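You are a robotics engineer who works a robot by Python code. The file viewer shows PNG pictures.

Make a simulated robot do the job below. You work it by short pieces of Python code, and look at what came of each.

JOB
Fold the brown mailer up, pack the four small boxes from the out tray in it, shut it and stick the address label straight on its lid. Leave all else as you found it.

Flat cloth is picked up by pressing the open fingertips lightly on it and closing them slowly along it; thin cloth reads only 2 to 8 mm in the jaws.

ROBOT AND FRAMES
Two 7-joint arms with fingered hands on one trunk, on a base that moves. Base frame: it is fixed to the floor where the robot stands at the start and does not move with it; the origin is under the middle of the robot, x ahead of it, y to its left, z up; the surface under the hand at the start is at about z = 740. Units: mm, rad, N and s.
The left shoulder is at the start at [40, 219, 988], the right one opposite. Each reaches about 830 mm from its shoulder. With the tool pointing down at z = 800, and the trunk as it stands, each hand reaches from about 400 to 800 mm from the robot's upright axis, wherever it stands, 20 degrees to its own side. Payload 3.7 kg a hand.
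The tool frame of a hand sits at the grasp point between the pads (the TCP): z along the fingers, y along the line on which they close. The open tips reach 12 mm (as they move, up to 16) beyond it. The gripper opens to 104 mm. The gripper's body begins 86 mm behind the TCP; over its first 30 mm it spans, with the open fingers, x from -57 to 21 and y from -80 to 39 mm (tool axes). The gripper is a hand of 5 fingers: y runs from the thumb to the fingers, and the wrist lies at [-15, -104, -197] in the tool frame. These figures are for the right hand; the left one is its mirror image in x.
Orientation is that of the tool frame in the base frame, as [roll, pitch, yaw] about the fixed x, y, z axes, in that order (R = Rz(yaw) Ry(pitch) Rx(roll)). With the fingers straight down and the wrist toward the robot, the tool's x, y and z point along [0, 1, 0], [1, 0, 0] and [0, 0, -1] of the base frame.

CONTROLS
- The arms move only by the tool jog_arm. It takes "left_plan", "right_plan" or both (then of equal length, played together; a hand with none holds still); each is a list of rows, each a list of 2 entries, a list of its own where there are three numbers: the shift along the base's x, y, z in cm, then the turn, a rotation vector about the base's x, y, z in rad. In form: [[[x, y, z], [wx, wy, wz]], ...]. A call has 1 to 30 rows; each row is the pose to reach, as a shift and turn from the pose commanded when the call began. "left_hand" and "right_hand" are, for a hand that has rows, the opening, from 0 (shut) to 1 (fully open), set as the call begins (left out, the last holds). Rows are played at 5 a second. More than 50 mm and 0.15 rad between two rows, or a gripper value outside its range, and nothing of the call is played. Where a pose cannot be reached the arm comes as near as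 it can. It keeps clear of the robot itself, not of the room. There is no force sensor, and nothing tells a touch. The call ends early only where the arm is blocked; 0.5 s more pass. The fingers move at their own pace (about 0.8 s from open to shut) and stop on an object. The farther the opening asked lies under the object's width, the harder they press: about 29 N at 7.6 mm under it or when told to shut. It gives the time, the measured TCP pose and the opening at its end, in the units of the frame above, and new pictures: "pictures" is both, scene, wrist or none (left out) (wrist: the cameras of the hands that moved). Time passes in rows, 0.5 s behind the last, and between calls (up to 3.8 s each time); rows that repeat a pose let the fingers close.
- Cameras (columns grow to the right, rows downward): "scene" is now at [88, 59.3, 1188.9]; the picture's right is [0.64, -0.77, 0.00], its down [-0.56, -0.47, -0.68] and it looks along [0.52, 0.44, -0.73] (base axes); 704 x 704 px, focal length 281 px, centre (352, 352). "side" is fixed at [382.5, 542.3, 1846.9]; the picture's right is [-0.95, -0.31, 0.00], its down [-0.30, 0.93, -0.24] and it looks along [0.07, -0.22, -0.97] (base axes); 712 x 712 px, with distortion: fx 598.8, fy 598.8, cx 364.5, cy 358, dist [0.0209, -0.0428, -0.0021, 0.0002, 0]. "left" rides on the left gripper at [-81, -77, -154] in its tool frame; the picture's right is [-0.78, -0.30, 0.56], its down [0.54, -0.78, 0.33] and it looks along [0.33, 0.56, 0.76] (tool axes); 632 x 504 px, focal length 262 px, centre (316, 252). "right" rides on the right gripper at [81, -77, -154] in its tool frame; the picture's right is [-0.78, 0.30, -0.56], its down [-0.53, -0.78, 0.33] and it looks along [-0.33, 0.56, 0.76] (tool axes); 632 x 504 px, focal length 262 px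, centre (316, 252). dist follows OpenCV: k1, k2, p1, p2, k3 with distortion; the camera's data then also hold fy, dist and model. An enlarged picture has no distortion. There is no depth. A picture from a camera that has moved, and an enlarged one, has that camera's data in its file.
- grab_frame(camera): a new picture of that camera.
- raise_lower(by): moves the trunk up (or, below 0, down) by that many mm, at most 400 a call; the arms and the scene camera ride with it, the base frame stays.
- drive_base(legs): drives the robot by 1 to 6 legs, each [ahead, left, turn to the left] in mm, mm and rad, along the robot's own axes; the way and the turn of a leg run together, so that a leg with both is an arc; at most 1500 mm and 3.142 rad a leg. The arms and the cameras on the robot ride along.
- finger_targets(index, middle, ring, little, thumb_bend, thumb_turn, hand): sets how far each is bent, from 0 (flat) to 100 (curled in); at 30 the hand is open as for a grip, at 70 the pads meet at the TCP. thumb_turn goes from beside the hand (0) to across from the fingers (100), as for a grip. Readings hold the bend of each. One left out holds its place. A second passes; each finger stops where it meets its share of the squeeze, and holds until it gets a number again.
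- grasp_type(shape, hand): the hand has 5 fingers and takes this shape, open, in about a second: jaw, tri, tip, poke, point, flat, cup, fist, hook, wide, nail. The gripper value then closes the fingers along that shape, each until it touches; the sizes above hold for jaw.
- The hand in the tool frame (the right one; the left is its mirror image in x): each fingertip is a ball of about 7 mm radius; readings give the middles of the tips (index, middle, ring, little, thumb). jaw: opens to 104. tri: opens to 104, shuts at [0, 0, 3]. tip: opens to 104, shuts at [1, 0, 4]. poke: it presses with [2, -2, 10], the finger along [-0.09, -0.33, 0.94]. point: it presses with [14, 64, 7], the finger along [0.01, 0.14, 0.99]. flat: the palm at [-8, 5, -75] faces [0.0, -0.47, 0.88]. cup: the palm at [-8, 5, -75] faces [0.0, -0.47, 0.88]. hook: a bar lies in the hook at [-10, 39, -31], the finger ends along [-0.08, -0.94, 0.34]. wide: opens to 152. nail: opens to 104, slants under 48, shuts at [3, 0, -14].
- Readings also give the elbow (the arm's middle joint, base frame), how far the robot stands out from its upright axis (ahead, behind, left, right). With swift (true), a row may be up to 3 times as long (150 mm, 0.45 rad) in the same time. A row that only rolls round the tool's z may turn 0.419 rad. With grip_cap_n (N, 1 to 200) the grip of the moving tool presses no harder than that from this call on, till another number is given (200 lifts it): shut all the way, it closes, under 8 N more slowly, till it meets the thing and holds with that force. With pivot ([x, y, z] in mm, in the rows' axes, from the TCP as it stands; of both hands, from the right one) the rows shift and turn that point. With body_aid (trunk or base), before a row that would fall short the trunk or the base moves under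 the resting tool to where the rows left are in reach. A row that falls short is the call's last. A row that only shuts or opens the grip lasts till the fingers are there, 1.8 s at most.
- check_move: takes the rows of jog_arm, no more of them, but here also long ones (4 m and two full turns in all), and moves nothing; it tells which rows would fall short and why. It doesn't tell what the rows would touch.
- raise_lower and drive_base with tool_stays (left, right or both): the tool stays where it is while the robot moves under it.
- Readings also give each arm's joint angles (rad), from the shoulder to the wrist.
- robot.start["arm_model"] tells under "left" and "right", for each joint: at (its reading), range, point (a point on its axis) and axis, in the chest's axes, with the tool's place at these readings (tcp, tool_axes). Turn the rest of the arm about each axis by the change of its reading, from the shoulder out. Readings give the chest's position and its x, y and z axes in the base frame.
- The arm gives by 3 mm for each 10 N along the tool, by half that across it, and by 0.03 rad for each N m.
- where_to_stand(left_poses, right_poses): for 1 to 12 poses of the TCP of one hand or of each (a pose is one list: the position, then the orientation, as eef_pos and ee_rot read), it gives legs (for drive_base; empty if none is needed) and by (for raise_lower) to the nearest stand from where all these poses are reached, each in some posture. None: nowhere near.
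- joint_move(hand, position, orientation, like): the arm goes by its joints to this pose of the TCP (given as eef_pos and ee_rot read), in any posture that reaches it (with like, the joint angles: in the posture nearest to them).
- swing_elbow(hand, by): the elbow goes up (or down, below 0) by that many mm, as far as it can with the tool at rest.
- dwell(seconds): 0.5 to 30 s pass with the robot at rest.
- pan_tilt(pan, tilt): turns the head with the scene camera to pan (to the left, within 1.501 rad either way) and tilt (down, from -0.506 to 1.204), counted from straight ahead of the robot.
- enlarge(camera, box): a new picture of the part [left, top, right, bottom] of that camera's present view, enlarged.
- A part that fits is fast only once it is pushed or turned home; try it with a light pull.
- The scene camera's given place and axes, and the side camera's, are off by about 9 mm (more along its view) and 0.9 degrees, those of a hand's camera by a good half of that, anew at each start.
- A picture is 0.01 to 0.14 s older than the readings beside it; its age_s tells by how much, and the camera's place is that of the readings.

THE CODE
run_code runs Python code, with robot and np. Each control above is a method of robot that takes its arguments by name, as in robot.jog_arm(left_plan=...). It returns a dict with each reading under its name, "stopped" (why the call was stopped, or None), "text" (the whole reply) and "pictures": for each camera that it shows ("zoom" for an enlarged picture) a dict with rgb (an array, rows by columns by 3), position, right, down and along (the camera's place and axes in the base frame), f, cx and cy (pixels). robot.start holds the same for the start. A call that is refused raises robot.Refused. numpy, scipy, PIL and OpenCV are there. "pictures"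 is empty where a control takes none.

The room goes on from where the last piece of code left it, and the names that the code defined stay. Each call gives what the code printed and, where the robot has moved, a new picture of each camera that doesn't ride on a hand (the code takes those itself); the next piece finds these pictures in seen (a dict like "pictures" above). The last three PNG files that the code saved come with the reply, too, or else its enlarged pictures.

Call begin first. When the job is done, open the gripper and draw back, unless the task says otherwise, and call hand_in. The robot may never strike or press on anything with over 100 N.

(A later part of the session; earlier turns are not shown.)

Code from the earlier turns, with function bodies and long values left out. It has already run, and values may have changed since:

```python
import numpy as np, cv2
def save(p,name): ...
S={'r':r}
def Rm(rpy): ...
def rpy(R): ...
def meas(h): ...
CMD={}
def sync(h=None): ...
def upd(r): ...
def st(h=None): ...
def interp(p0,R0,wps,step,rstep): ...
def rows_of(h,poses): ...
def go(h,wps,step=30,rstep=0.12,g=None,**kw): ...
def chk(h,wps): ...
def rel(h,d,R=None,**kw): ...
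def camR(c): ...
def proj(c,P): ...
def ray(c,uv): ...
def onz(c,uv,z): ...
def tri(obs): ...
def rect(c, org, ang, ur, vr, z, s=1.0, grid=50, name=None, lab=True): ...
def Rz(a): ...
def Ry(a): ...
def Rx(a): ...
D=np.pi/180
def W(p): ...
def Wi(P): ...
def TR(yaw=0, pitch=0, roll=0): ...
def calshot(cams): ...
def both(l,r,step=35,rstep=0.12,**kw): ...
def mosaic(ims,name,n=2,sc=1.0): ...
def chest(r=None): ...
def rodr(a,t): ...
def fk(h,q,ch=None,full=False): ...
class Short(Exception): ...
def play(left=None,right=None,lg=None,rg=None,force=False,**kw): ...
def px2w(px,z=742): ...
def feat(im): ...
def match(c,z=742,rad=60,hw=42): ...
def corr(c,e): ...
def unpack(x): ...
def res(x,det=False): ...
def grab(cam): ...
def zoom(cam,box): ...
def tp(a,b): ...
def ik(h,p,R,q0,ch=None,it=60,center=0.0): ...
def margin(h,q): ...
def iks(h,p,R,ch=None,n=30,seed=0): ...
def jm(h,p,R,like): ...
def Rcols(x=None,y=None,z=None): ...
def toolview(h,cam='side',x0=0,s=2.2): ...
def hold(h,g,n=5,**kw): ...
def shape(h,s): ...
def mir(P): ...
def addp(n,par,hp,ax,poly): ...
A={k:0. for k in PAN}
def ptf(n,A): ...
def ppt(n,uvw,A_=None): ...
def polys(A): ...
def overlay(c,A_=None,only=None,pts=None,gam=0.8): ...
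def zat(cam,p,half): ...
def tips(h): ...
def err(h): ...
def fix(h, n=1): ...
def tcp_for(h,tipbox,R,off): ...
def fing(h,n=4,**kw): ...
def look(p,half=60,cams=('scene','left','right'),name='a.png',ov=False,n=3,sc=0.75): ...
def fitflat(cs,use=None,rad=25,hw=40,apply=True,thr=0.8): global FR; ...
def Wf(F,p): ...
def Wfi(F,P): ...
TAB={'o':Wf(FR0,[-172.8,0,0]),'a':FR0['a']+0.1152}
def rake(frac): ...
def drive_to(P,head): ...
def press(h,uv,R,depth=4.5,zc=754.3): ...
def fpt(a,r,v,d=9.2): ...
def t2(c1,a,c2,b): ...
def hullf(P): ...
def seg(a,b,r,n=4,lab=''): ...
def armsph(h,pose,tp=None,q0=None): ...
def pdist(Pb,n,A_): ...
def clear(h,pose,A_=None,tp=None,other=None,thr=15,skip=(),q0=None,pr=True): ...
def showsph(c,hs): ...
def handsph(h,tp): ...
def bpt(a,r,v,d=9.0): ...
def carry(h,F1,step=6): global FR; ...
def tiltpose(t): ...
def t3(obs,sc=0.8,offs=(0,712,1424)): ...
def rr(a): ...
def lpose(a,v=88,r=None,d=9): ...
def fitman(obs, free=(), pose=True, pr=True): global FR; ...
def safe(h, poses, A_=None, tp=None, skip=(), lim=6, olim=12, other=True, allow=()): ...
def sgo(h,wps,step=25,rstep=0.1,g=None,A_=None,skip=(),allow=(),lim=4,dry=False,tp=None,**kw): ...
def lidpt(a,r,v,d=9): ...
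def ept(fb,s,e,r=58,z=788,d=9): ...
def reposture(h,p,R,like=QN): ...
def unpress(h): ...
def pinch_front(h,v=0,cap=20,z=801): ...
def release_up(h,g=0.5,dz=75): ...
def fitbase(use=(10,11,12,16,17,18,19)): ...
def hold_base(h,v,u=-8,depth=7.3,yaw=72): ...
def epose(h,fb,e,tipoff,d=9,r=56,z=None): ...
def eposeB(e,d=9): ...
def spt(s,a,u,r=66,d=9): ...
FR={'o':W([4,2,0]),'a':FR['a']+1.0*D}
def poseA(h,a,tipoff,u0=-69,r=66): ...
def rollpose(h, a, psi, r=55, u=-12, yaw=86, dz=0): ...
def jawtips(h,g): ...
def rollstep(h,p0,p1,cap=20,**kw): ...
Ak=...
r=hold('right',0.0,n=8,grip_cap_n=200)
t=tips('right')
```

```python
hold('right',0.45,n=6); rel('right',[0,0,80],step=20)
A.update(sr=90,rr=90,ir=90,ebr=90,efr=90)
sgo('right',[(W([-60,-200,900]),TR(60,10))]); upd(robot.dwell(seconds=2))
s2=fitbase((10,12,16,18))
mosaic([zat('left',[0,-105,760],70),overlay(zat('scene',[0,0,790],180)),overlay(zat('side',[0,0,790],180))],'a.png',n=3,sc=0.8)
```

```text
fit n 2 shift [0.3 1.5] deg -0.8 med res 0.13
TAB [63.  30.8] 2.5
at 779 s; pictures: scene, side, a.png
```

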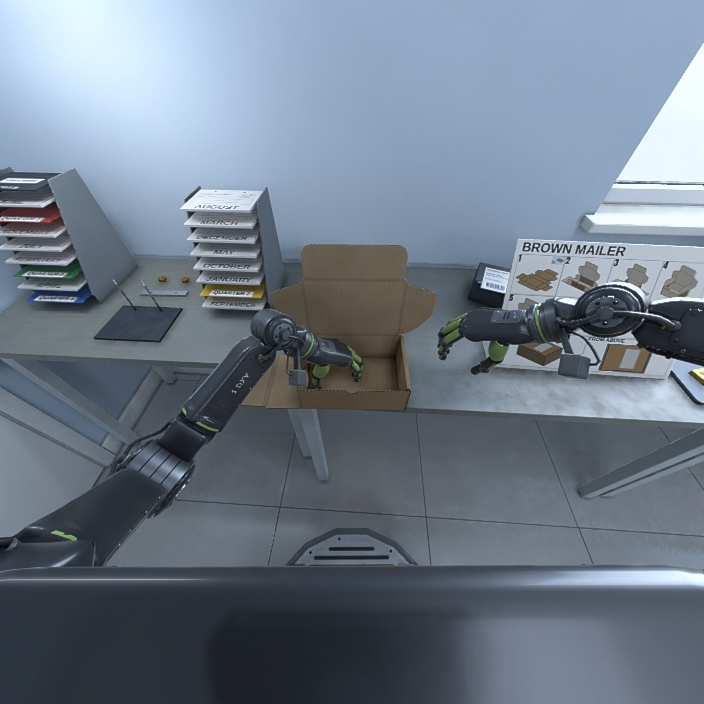

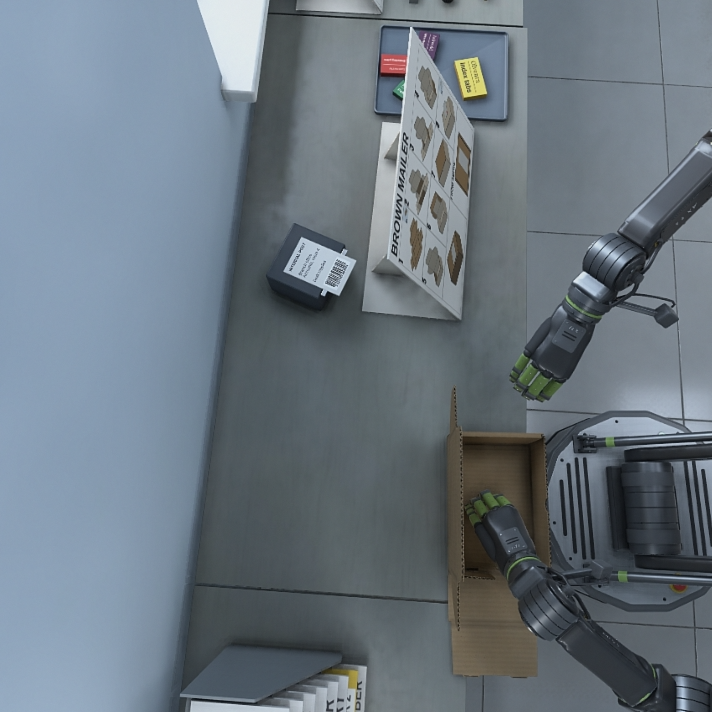

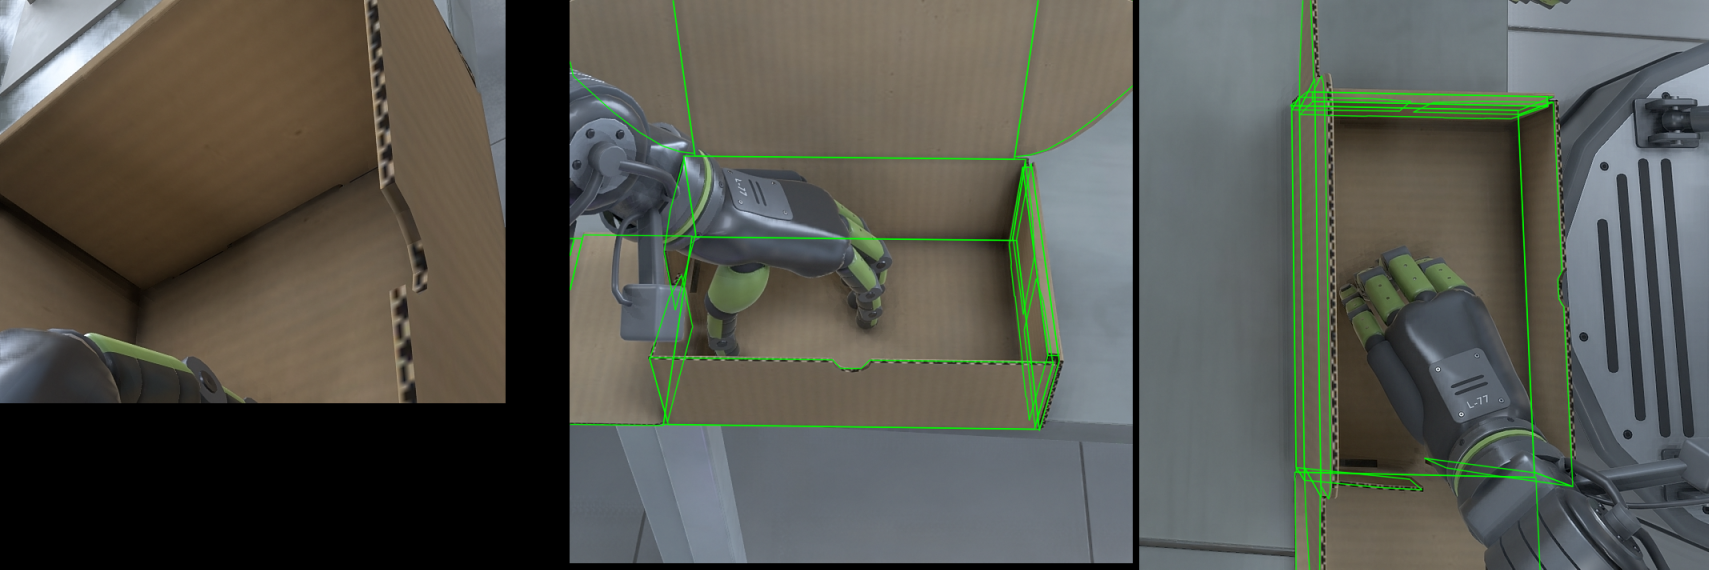

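```python
A.update(b=87.5,sr=88,rr=91,ir=91)
unpress('left'); rel('left',[0,0,15]); t=tips('left')[4]; print(t)
go('left',(CMD['left'][0]+W([-22-t[0],106.5-t[1],0])-W([0,0,0]),None),step=4); print(tips('left')[4])
go('left',(CMD['left'][0]+W([0,-15,0])-W([0,0,0]),None),step=8); A['efl']=90
sgo('left',[(CMD['left'][0]+[0,0,100],None),(W([-70,220,900]),TR(-55,15))])
shape('left','point'); hold('right',0.75,n=4)
hold_base('right',-44,u=-10)
s2=fitbase((10,12,16,17))
mosaic([overlay(zat('scene',[0,60,790],180)),overlay(zat('side',[0,60,790],180))],'a.png')
PNTL=np.array(S['r']['left_fingertips']); oP=PNTL[0]; print(PNTL)
```

```text
[-26.6  81.9 772.5]
[-22.1 105.7 772.4]
hold [1.7 0.1 7.6] [751.4 752.6 755.6 768.5 751.5]
fit n 4 shift [-1.  0.] deg -0.16 med res 0.24
TAB [62.  30.8] 2.4
[[-14.3  63.2   0.1]
 [  9.7  -6.8 -57.1]
 [ 25.3  -9.6 -62.9]
 [ 36.9  -9.9 -66.7]
 [-18.3  30.9 -26.6]]
at 796 s; pictures: scene, side, a.png
```

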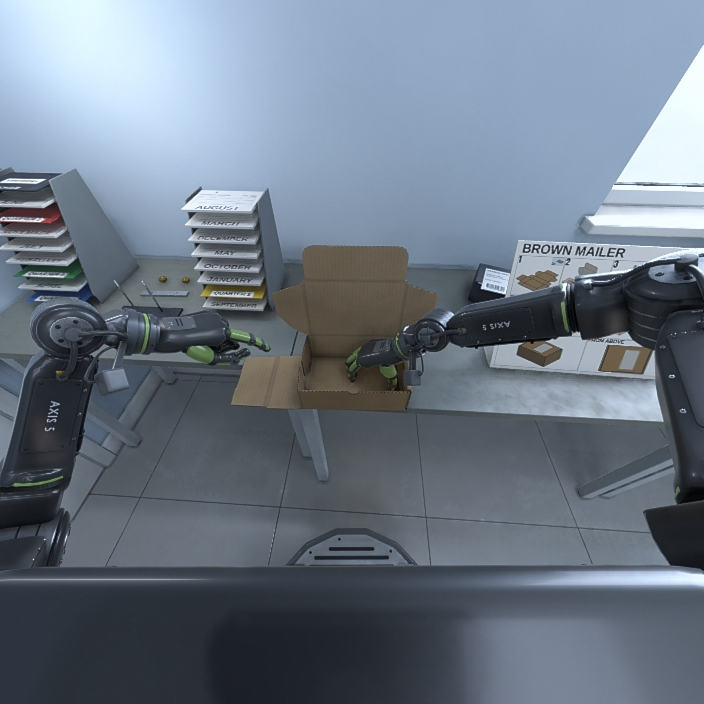

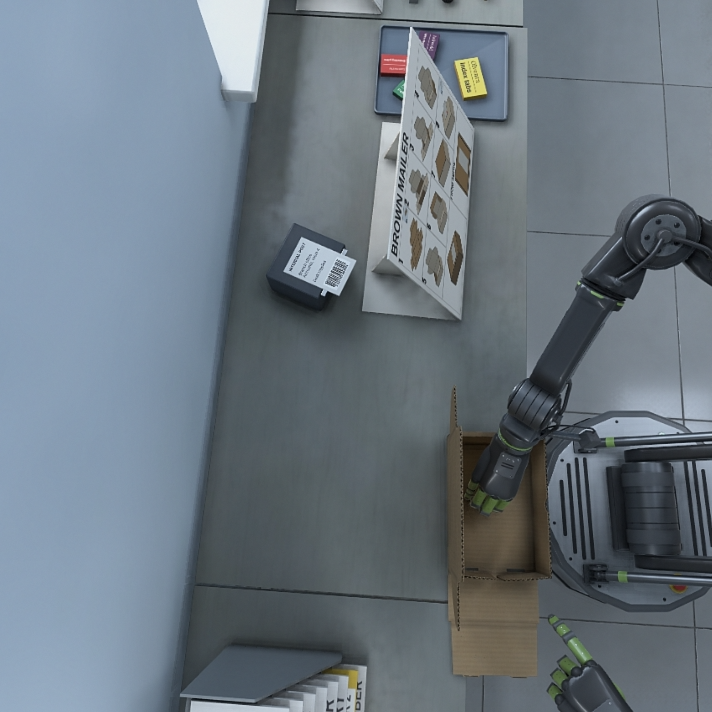

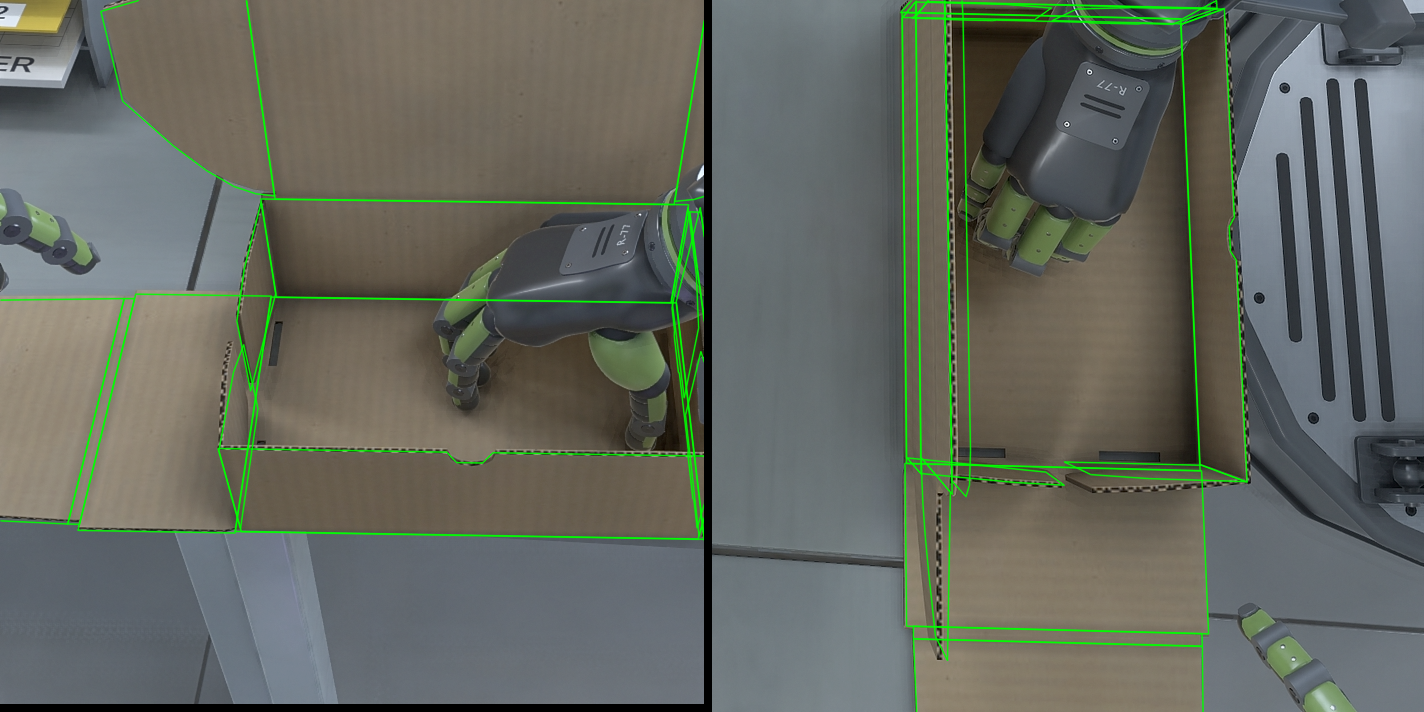

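```python
A.update(efl=85,b=86.5)
def poseA(h,a,tipoff,u0=-63,r=66):
    s=1 if h=='left' else -1
    u=np.interp(a,[10,26,36,60,80],[u0,-55,-42,-25,-10]); yaw=np.interp(a,[10,30,60],[25,45,62]); pit=np.interp(a,[15,35,60],[60,57,38])
    return tcp_for(h,spt(s,a,u,r),TR(-s*yaw,pit),tipoff)
aa=list(np.arange(-6,91.1,3.035)); b_,m_=safe('left',[poseA('left',a,oP) for a in aa[2:]],[dict(A,sl=a) for a in aa[2:]]); print(b_,m_)
sgo('left',[tcp_for('left',[-105,190,800],TR(-48,30),oP),tcp_for('left',[-100,186,720],TR(-25,60),oP)],step=20); print(fix('left')); st('left')
sgo('left',tcp_for('left',[-63,186,720],TR(-25,60),oP),step=8,lim=0); print(tips('left')[0])
play(left=[poseA('left',a,oP) for a in aa[:13]]); print(err('left'),tips('left')[0],np.round(spt(1,aa[12],-50)))
A['sl']=30; s2=zat('side',[0,130,780],200); c2=zat('scene',[0,130,780],200)
mosaic([overlay(c2),overlay(s2)],'a.png')
```

```text
['efl', 'sl', 'rl', 'il'] sl-f0 -9@0; rl-f0 -6@5; il-f0 -2@7; efl-tip0 -0@29; table-tip0 9@6; ebl-tip0 12@29
[-1.5  0.3 -1. ]
left pos [ -9.1 641.5 664.3] err [-1.5 -0.1 -1. ] rerr [0.002, -0.001, 0.003] w 0.0 q [-0.421, 0.021, 0.312, 1.55, -0.909, 0.948, 0.937] elb [-432.1, 529.7, 808.9]
[-63.1 184.9 720.3]
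[ 0.7  0.8 -3. ] [-48.8 181.6 764.2] [-50. 179. 767.]
at 805 s; pictures: scene, side, a.png
```

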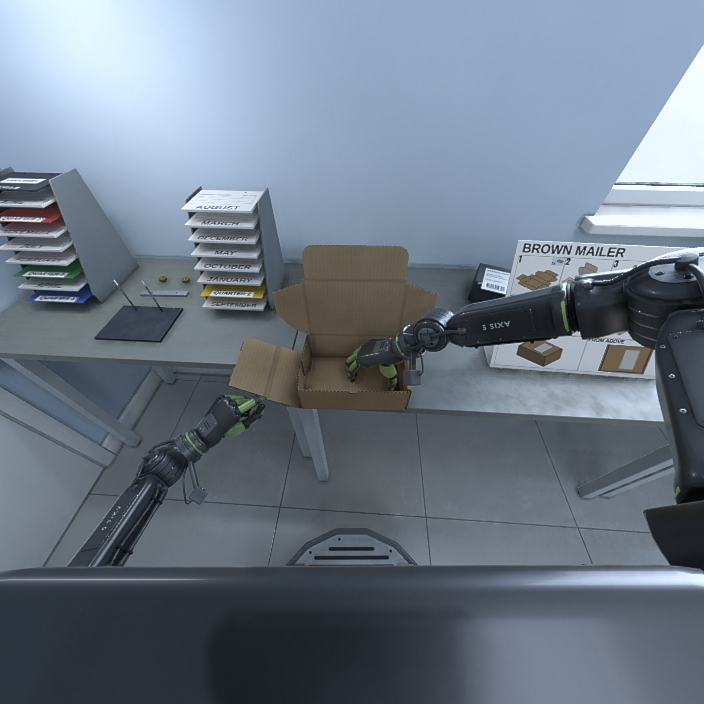

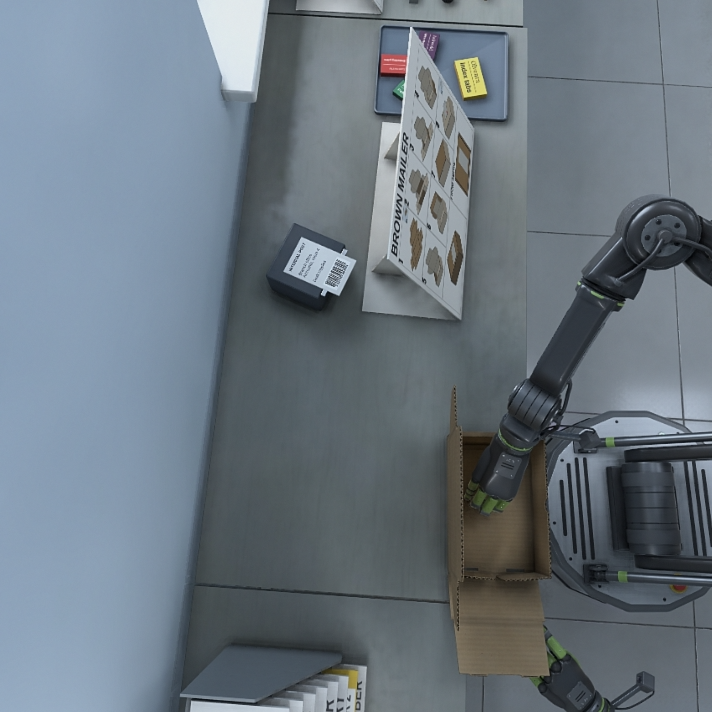

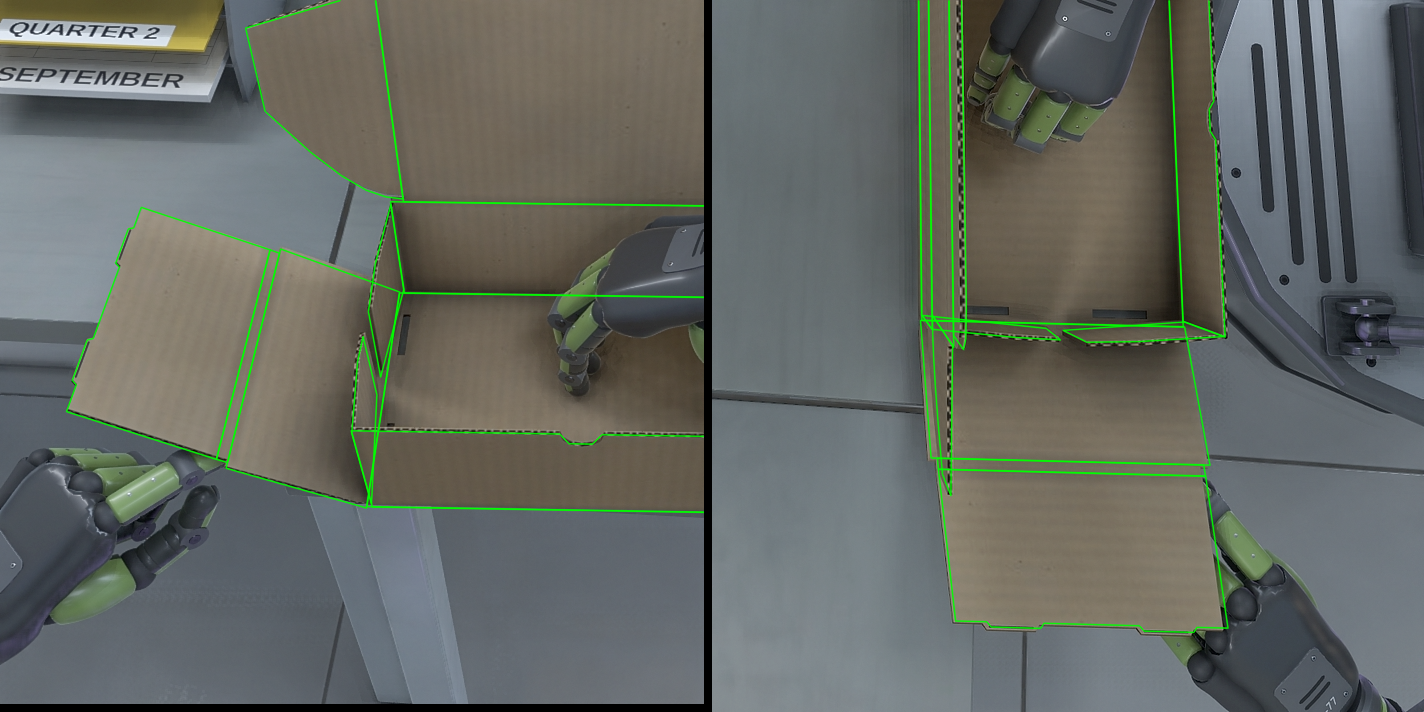

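```python
play(left=[poseA('left',a,oP) for a in aa[13:]]); print(err('left'),tips('left')[0]); st('left')
c1=zat('scene',[0,90,810],130)
play(left=[poseA('left',a,oP) for a in np.arange(85,39,-5)])
A.update(sl=55,efl=89,ebl=89)
sgo('left',[(CMD['left'][0]+W([-25,60,10])-W([0,0,0]),None),(W([-70,320,860]),TR(-65,40))],step=20,allow=('sl','il','rl'))
shape('left','jaw'); hold('left',0.61,n=5); st('left')
def fitbase2():
    s2=zat('side',[0,0,800],200); fitflat([s2],use=[16,17],rad=15); print('TAB',Wfi(TAB,FR['o'])[:2],round((FR['a']-TAB['a'])/D,1)); return s2
s2=zat('side',[0,30,800],200); c2=zat('scene',[0,60,800],200)
mosaic([overlay(c1,dict(A,sl=90)),overlay(c2),overlay(s2)],'a.png',n=3,sc=0.8); print(tips('right').round(0).tolist())
SEQ=[(44,0),(70,0),(90,0),(90,30),(90,60),(90,90),(90,110),(90,135),(90,160),(90,178)]
for a,psi in SEQ:
    ps,g,Ak=rollpose('left',a,psi); print(a,psi,safe('left',[ps],[Ak],tp=jawtips('left',g))[1])
print(chk('left',[rollpose('left',a,psi)[0] for a,psi in SEQ]).split('\n')[0])
```

```text
[ 1.   0.3 -0.6] [ -8.2 130.7 806.9]
left pos [100.2 639.3 768. ] err [ 0.9  0.5 -0.6] rerr [-0.008, -0.002, 0.001] w 0.0 q [0.269, 0.86, -0.52, 1.616, -0.958, 0.74, 1.702] elb [-321.9, 798.4, 904.6]
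left pos [ 15.8 757.  858.4] err [ 2.9 -2.7 -1.6] rerr [-0.004, 0.001, -0.001] w 64.4 q [0.016, 1.162, -0.117, 1.593, -0.627, 1.086, 1.599] elb [-389.1, 833.4, 976.9]
[[1.0, 2.0, 751.0], [17.0, -5.0, 752.0], [33.0, -8.0, 756.0], [46.0, -15.0, 768.0], [-21.0, -89.0, 752.0]]
44 0 il-f1 -8@0
70 0 il-tip0 -0@0
90 0 il-tip0 -0@0
90 30 il-tip0 -0@0
90 60 il-tip0 -0@0; sl-tip4 5@0; efl-tip4 7@0; rl-tip4 8@0
90 90 sl-tip4 -1@0; il-tip0 0@0; efl-tip4 1@0; rl-th 15@0; ebl-tip4 18@0
90 110 il-tip1 -0@0; sl-tip4 0@0; efl-tip4 2@0; rl-th 17@0; ebl-tip4 18@0
90 135 il-tip1 -0@0; sl-tip4 -0@0; efl-tip4 2@0; rl-th 12@0; ebl-tip4 17@0
90 160 il-tip1 -1@0; sl-tip4 -0@0; efl-tip4 2@0; rl-th 11@0; ebl-tip4 15@0
90 178 il-tip2 -2@0; sl-tip4 -0@0; efl-tip4 2@0; ebl-tip2 4@0; rl-th 13@0; base-tip0 16@0; table-tip0 19@0
every row is in reach
at 819 s; pictures: scene, side, a.png
```

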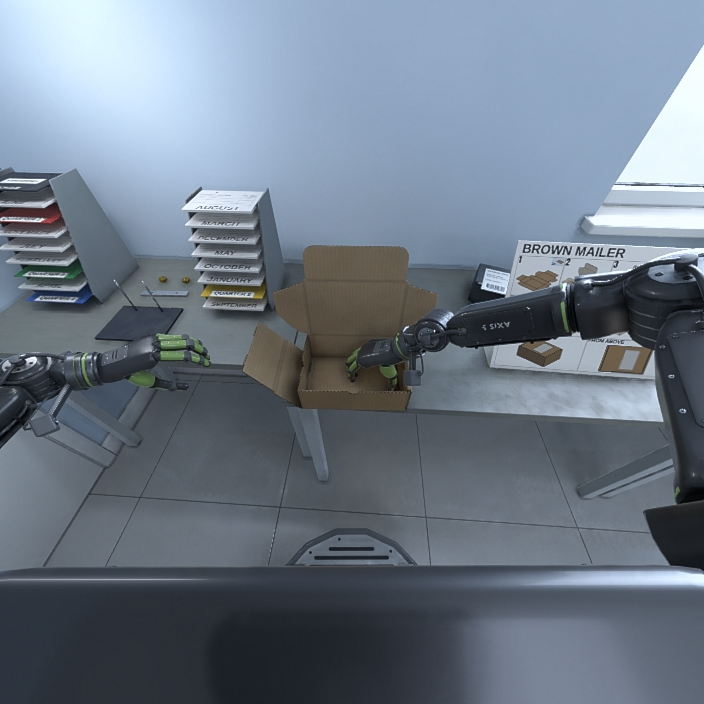

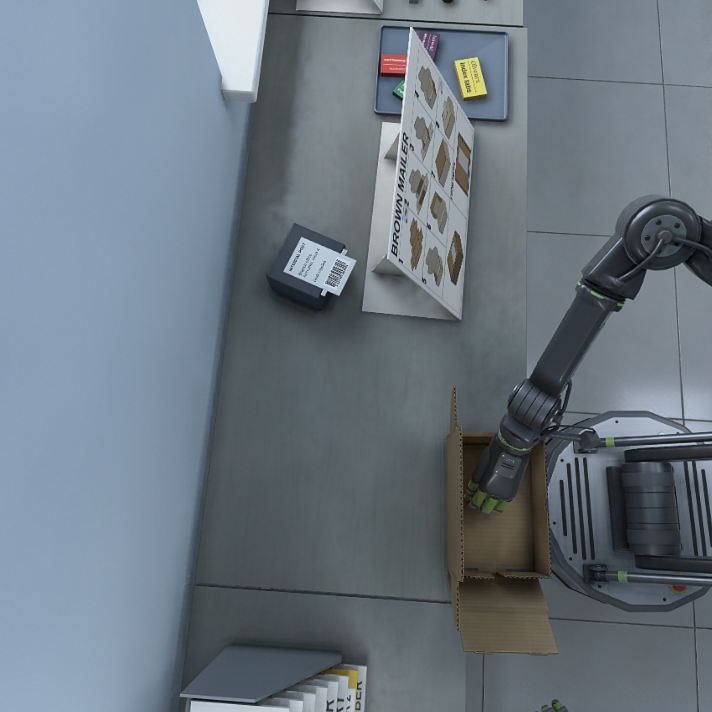

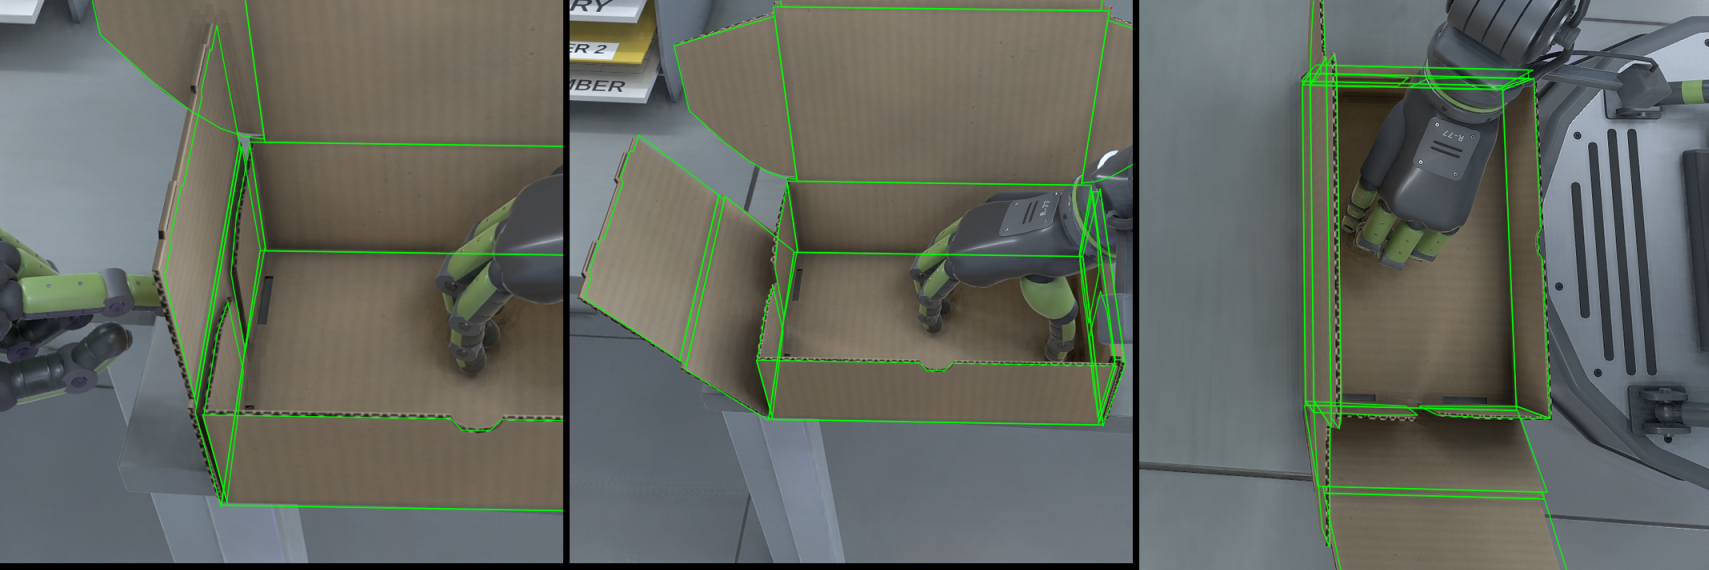

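```python
ps=rollpose('left',42,0)[0]
sgo('left',[(ps[0]+W([0,25,5])-W([0,0,0]),ps[1]),ps],step=20); fix('left')
play(left=[rollpose('left',a,0)[0] for a in np.arange(45,90.1,3)]+[rollpose('left',90,p)[0] for p in np.arange(5,45.1,5)])
ps,g,Ak=rollpose('left',90,45); e_=err('left'); print(e_,tips('left').round(0).tolist()); st('left')
ims=[overlay(zat('scene',[0,80,820],130),Ak)]
if np.linalg.norm(e_)<4:
    play(left=[rollpose('left',90,p)[0] for p in np.arange(50,90.1,5)])
    ps,g,Ak=rollpose('left',90,90); e_=err('left'); print(e_,tips('left').round(0).tolist()); st('left')
    ims+=[overlay(zat('scene',[0,80,820],130),Ak)]
mosaic(ims,'a.png')
```

```text
[-0.5  0.2  2.8] [[-18.0, 83.0, 874.0], [-2.0, 84.0, 874.0], [14.0, 87.0, 877.0], [30.0, 95.0, 888.0], [-16.0, 138.0, 819.0]]
left pos [123.9 576.6 849.5] err [-0.5  0.1  2.8] rerr [-0.007, -0.001, -0.001] w 65.1 q [0.585, 0.67, -0.567, 1.44, -0.929, 1.196, 1.733] elb [-232.5, 779.6, 898.2]
[-0.6  0.1  2.9] [[-18.0, 58.0, 837.0], [-2.0, 59.0, 837.0], [14.0, 61.0, 840.0], [30.0, 67.0, 852.0], [-17.0, 126.0, 798.0]]
left pos [128.7 558.1 820.7] err [-0.6 -0.1  2.9] rerr [-0.005, 0.0, -0.001] w 65.5 q [0.691, 0.684, -0.737, 1.522, -1.166, 1.112, 1.925] elb [-212.3, 785.9, 917.2]
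at 830 s; pictures: scene, side, a.png
```

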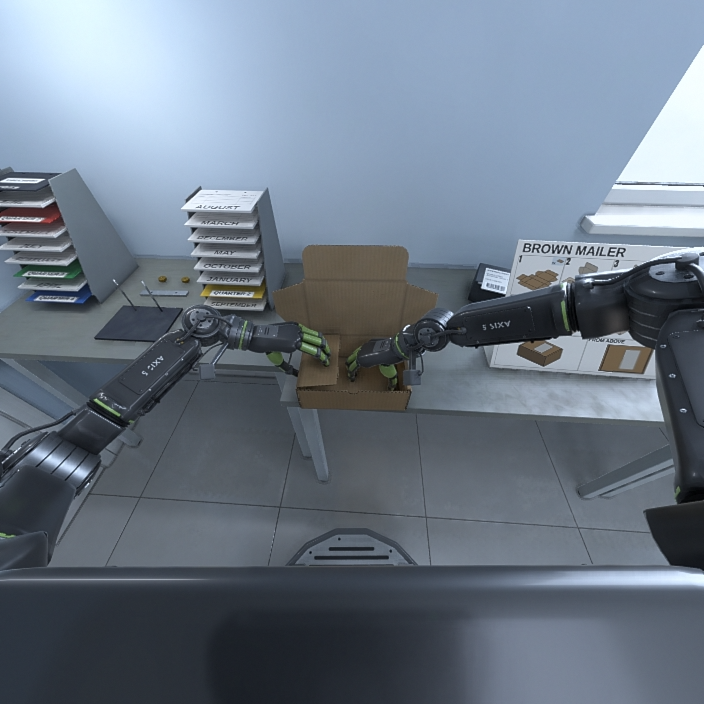

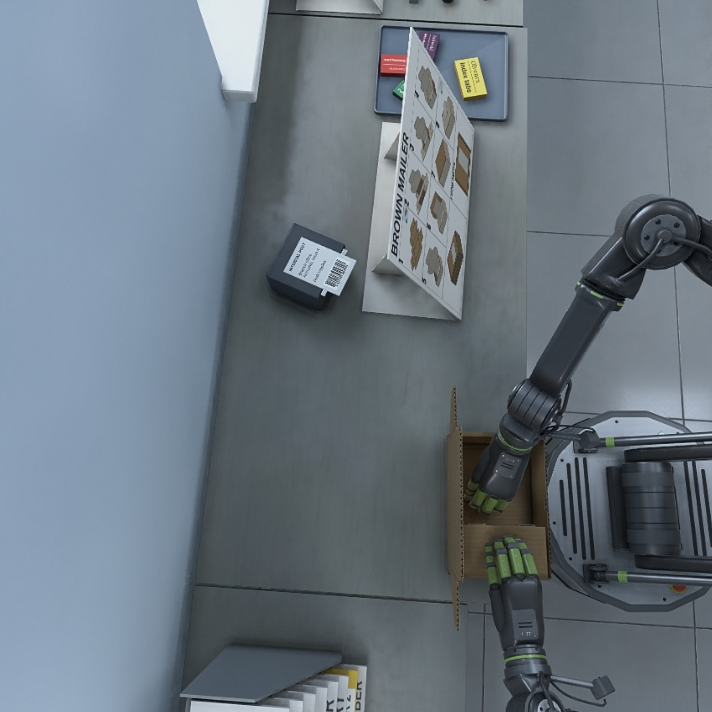

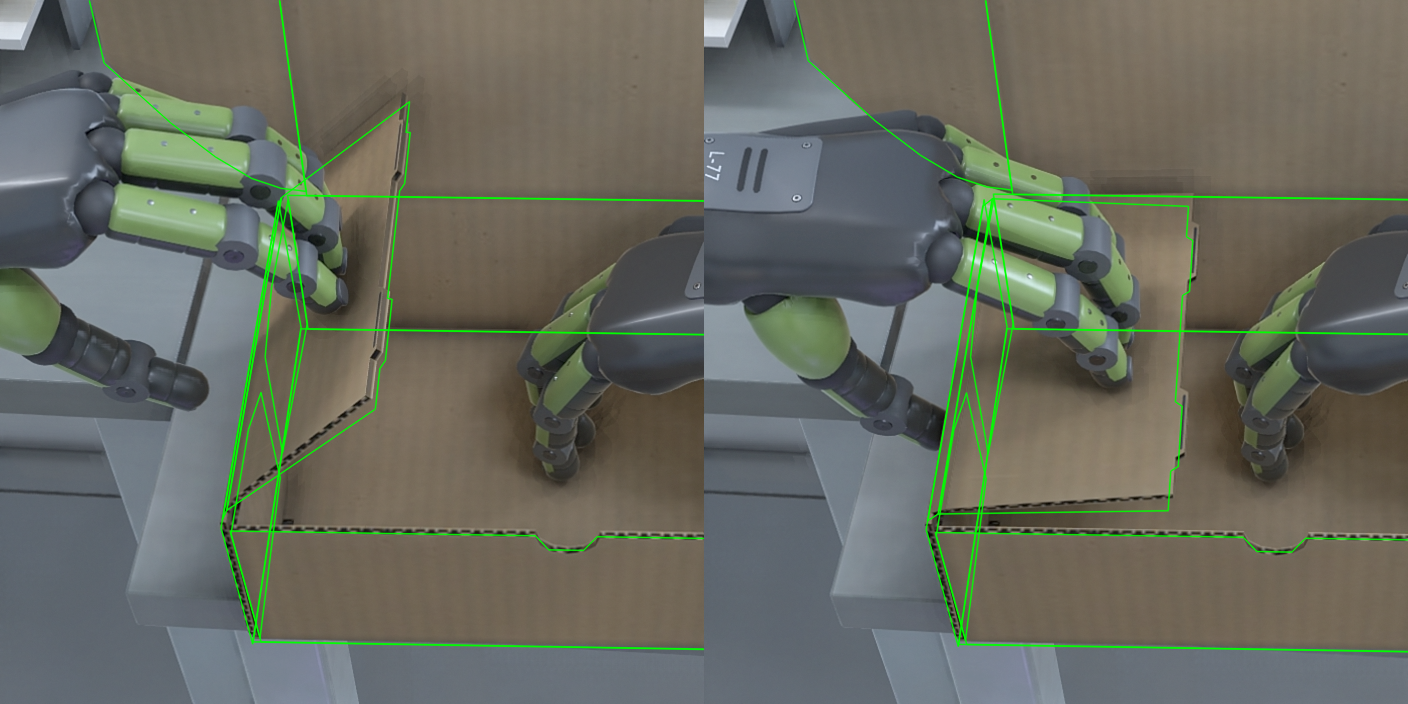

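```python
import inspect
print(A)
print(st())
c=zat('side',[0,0,780],200); c2=grab('scene')
mosaic([c['rgb'],c2['rgb']],'a.png',2,1.0)
```

```text
{'base': 0.0, 'f': 89, 'b': 86.5, 'lid': np.float64(-0.5901479384584885), 't': 0, 'efl': 89, 'ebl': 89, 'wl': 0.0, 'sl': 55, 'rl': 0.0, 'il': 0.0, 'efr': 90, 'ebr': 90, 'wr': 0.0, 'sr': 88, 'rr': 91, 'ir': 91}
left pos [128.7 558.1 820.7] err [-0.6 -0.1  2.9] rerr [-0.005, 0.0, -0.001] w 65.5 q [0.691, 0.684, -0.737, 1.522, -1.166, 1.112, 1.925] elb [-212.3, 785.9, 917.2]
right pos [175.  428.  754.7] err [1.7 0.8 7.7] rerr [0.005, -0.007, 0.001] w 74.6 q [1.665, 0.503, -2.225, 1.641, -1.246, 0.316, 2.763] elb [126.4, 87.7, 1115.4]
None
at 830 s; pictures: a.png
```

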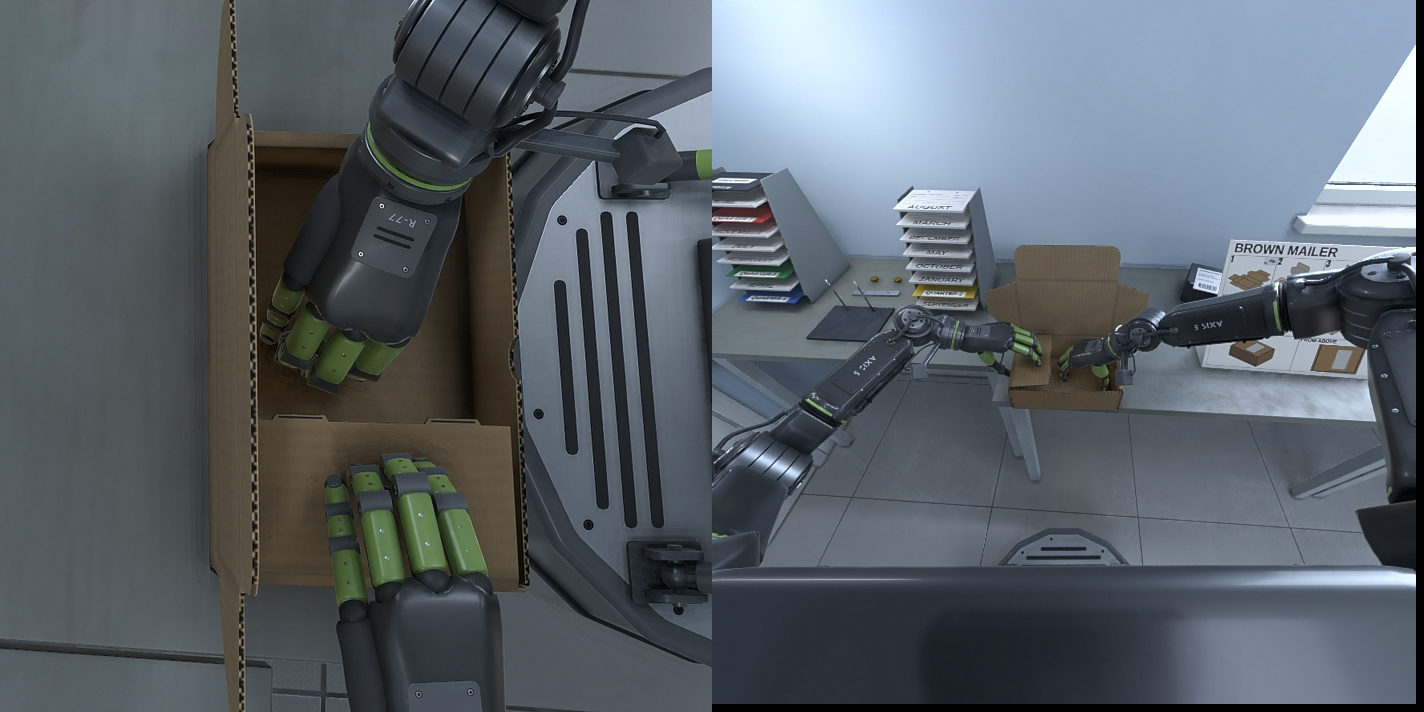

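```python
for p0,p1 in [(90,108),(108,122),(122,135),(135,145)]:
    rollstep('left',p0,p1,dz=-2)
c=zat('side',[0,40,780],150); c2=zat('scene',[0,60,790],150)
mosaic([c['rgb'],c2['rgb']],'a.png',2,1.0)
```

```text
108 g 0.57 w 48.1 err [0.1 1.7 2.6] idx [-18.  65. 813.] mid [ -1.  66. 815.] th [-17. 123. 793.]
122 g 0.51 w 51.6 err [-0.8 -1.6  1.8] idx [-18.  60. 802.] mid [ -2.  60. 804.] th [-17. 125. 787.]
135 g 0.44 w 44.0 err [-1.6 -1.   2.2] idx [-19.  67. 791.] mid [ -2.  66. 790.] th [-18. 122. 786.]
145 g 0.38 w 35.4 err [-2.1  0.2  3. ] idx [-20.  75. 783.] mid [ -4.  75. 784.] th [-18. 122. 784.]
at 834 s; pictures: scene, side, a.png
```

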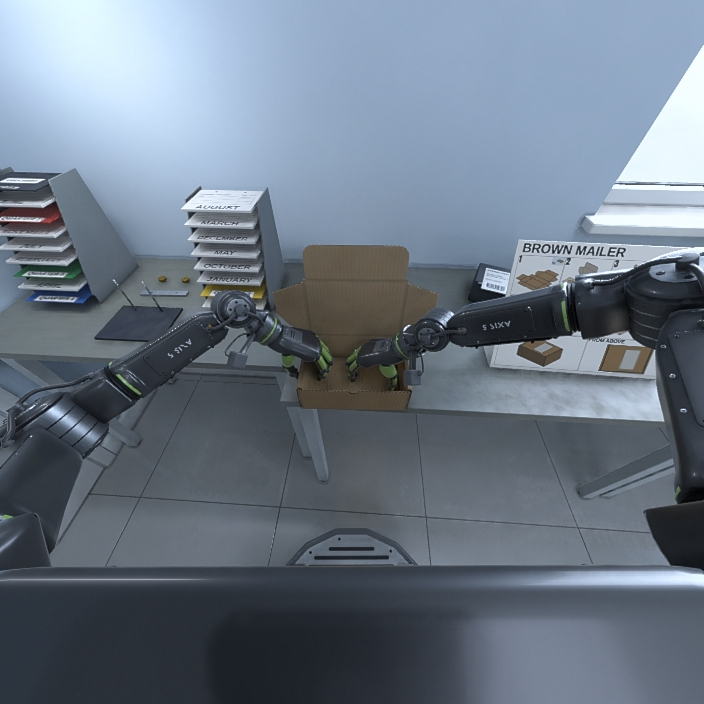

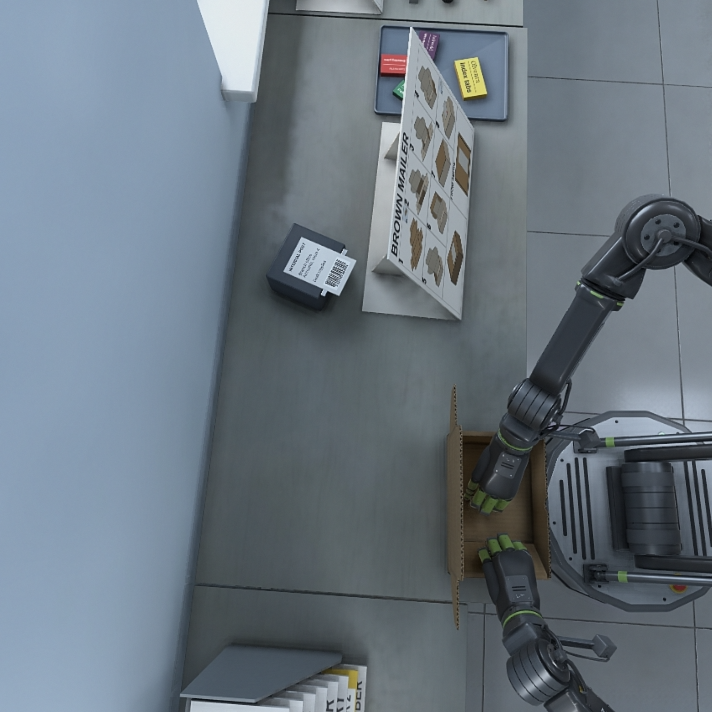

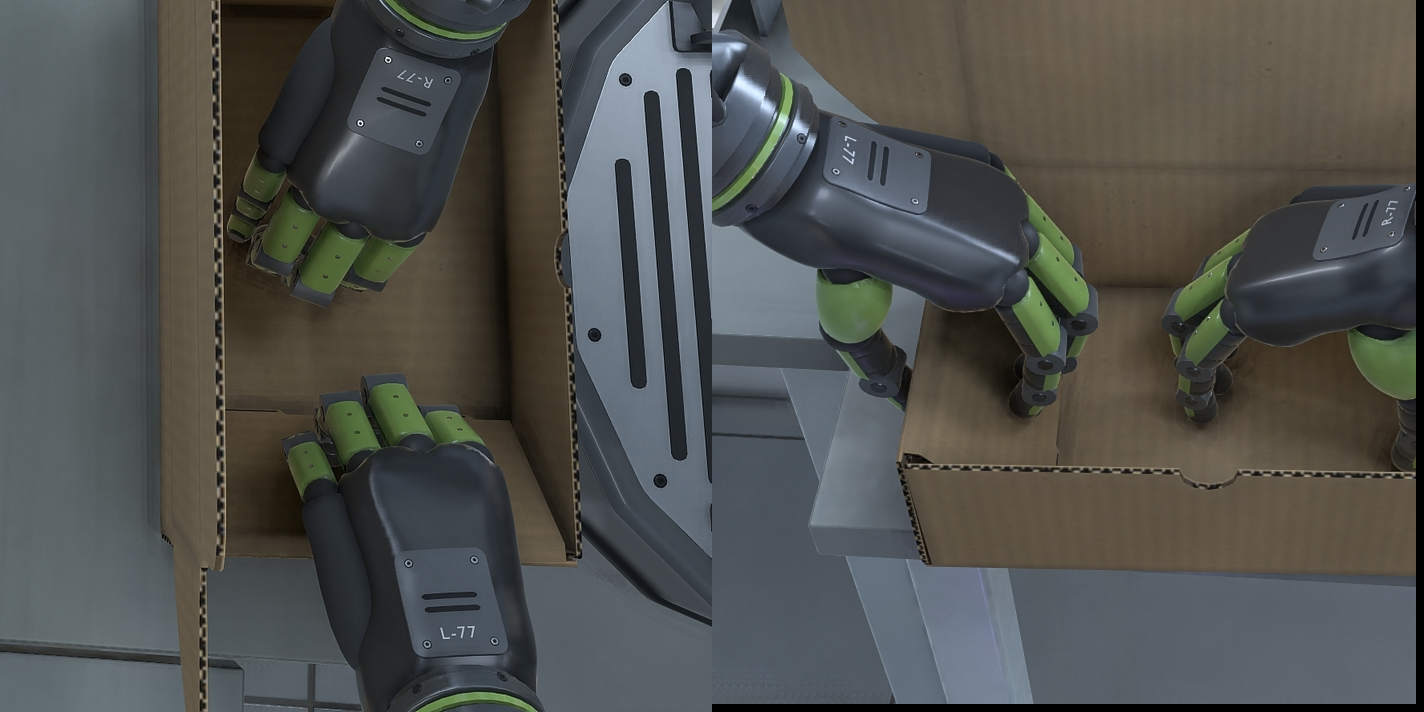

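```python
for p0,p1 in [(145,154),(154,162),(162,170),(170,180)]:
    rollstep('left',p0,p1,dz=-2)
c=zat('side',[0,40,780],150); c2=zat('scene',[0,60,790],150)
mosaic([c['rgb'],c2['rgb']],'a.png',2,1.0)
```

```text
154 g 0.31 w 31.0 err [-1.7 -0.2  2.8] idx [-20.  82. 779.] mid [ -2.  81. 778.] th [-17. 123. 778.]
162 g 0.25 w 27.0 err [-2.   0.3  3.2] idx [-21.  88. 775.] mid [ -3.  88. 775.] th [-17. 124. 776.]
170 g 0.18 w 25.1 err [-2.3 -2.8  7.6] idx [-21.  89. 776.] mid [ -3.  88. 776.] th [-17. 122. 776.]
180 g 0.09 w 24.6 err [-1.4 -6.6  9.8] idx [-20.  90. 775.] mid [ -2.  89. 775.] th [-16. 122. 776.]
at 838 s; pictures: scene, side, a.png
```

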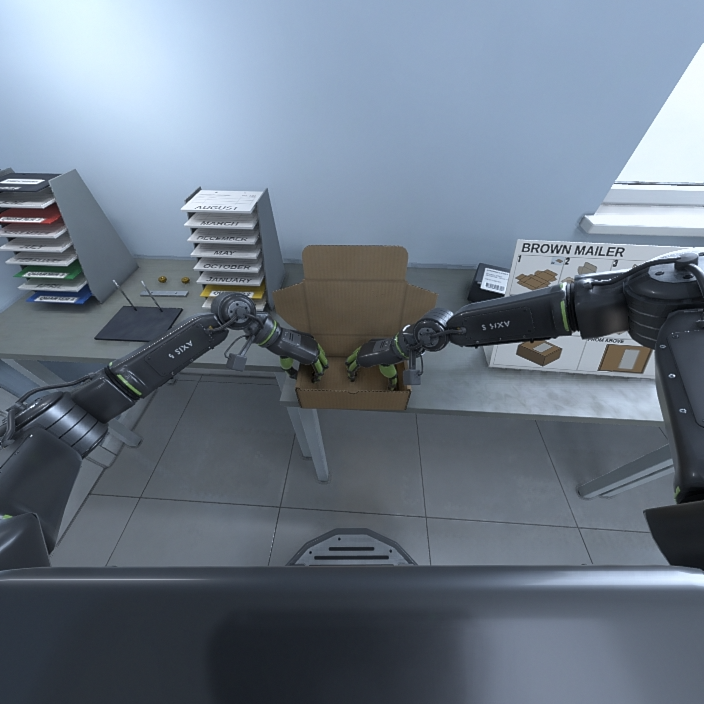

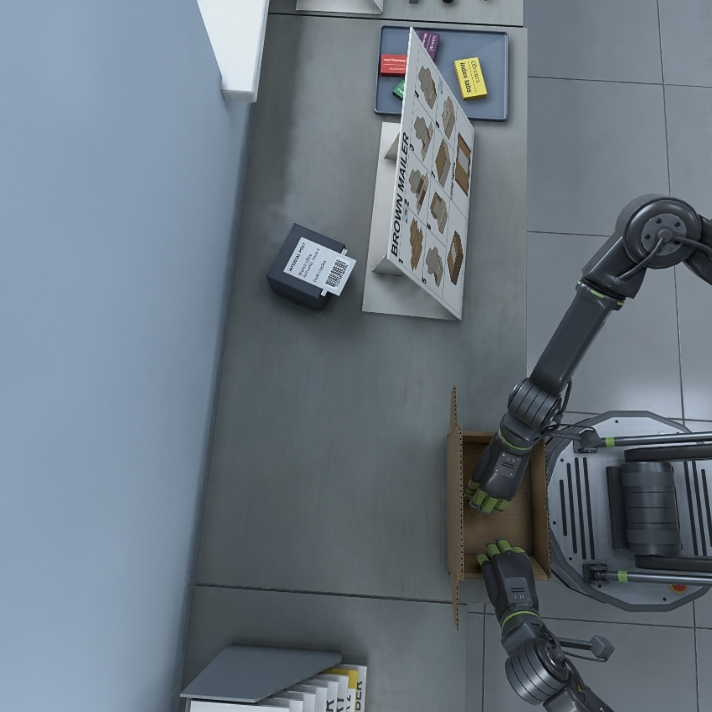

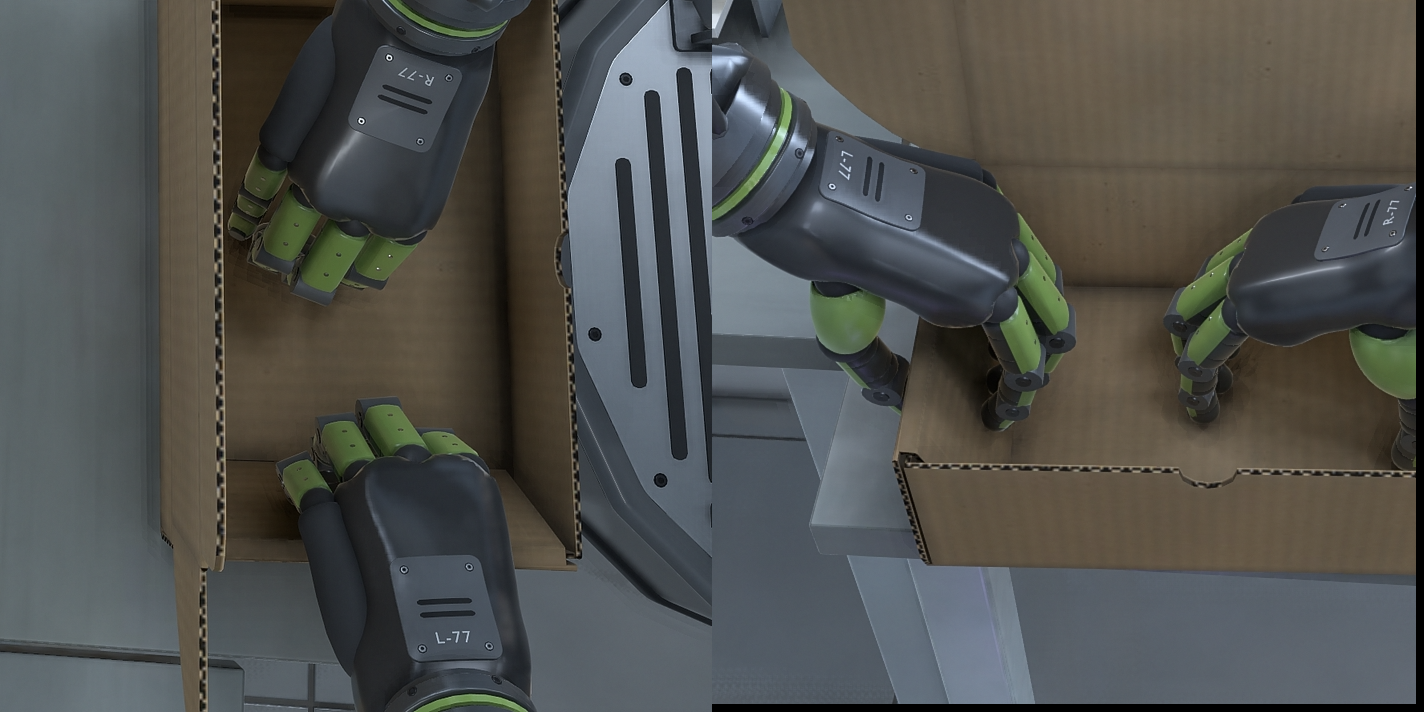

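```python
p,R=CMD['left']
e=np.array(err('left'))
print(e, Wi(p))
go('left',(W(Wi(p)+np.array([0,-4,8.5])),None),step=4)
print(err('left'),S['r']['left_grip_width'],tips('left').round(0))
hold('left',0.0,n=8,grip_cap_n=200)
print(err('left'),S['r']['left_grip_width'],tips('left').round(0))
c=zat('side',[0,40,780],150); c2=zat('scene',[0,60,790],150)
mosaic([c['rgb'],c2['rgb']],'a.png',2,1.0)
```

```text
[-1.4 -6.6  9.8] [-12.8 114.8 767.5]
[-3.1 -1.   2.4] 22.9 [[-20.  91. 775.]
 [ -4.  91. 776.]
 [ 13.  91. 779.]
 [ 28.  96. 791.]
 [-17. 125. 776.]]
[-2.   0.2  1.2] 15.8 [[-21.  99. 775.]
 [ -3.  97. 775.]
 [ 12.  97. 779.]
 [ 29. 100. 790.]
 [-16. 121. 776.]]
at 841 s; pictures: scene, side, a.png
```

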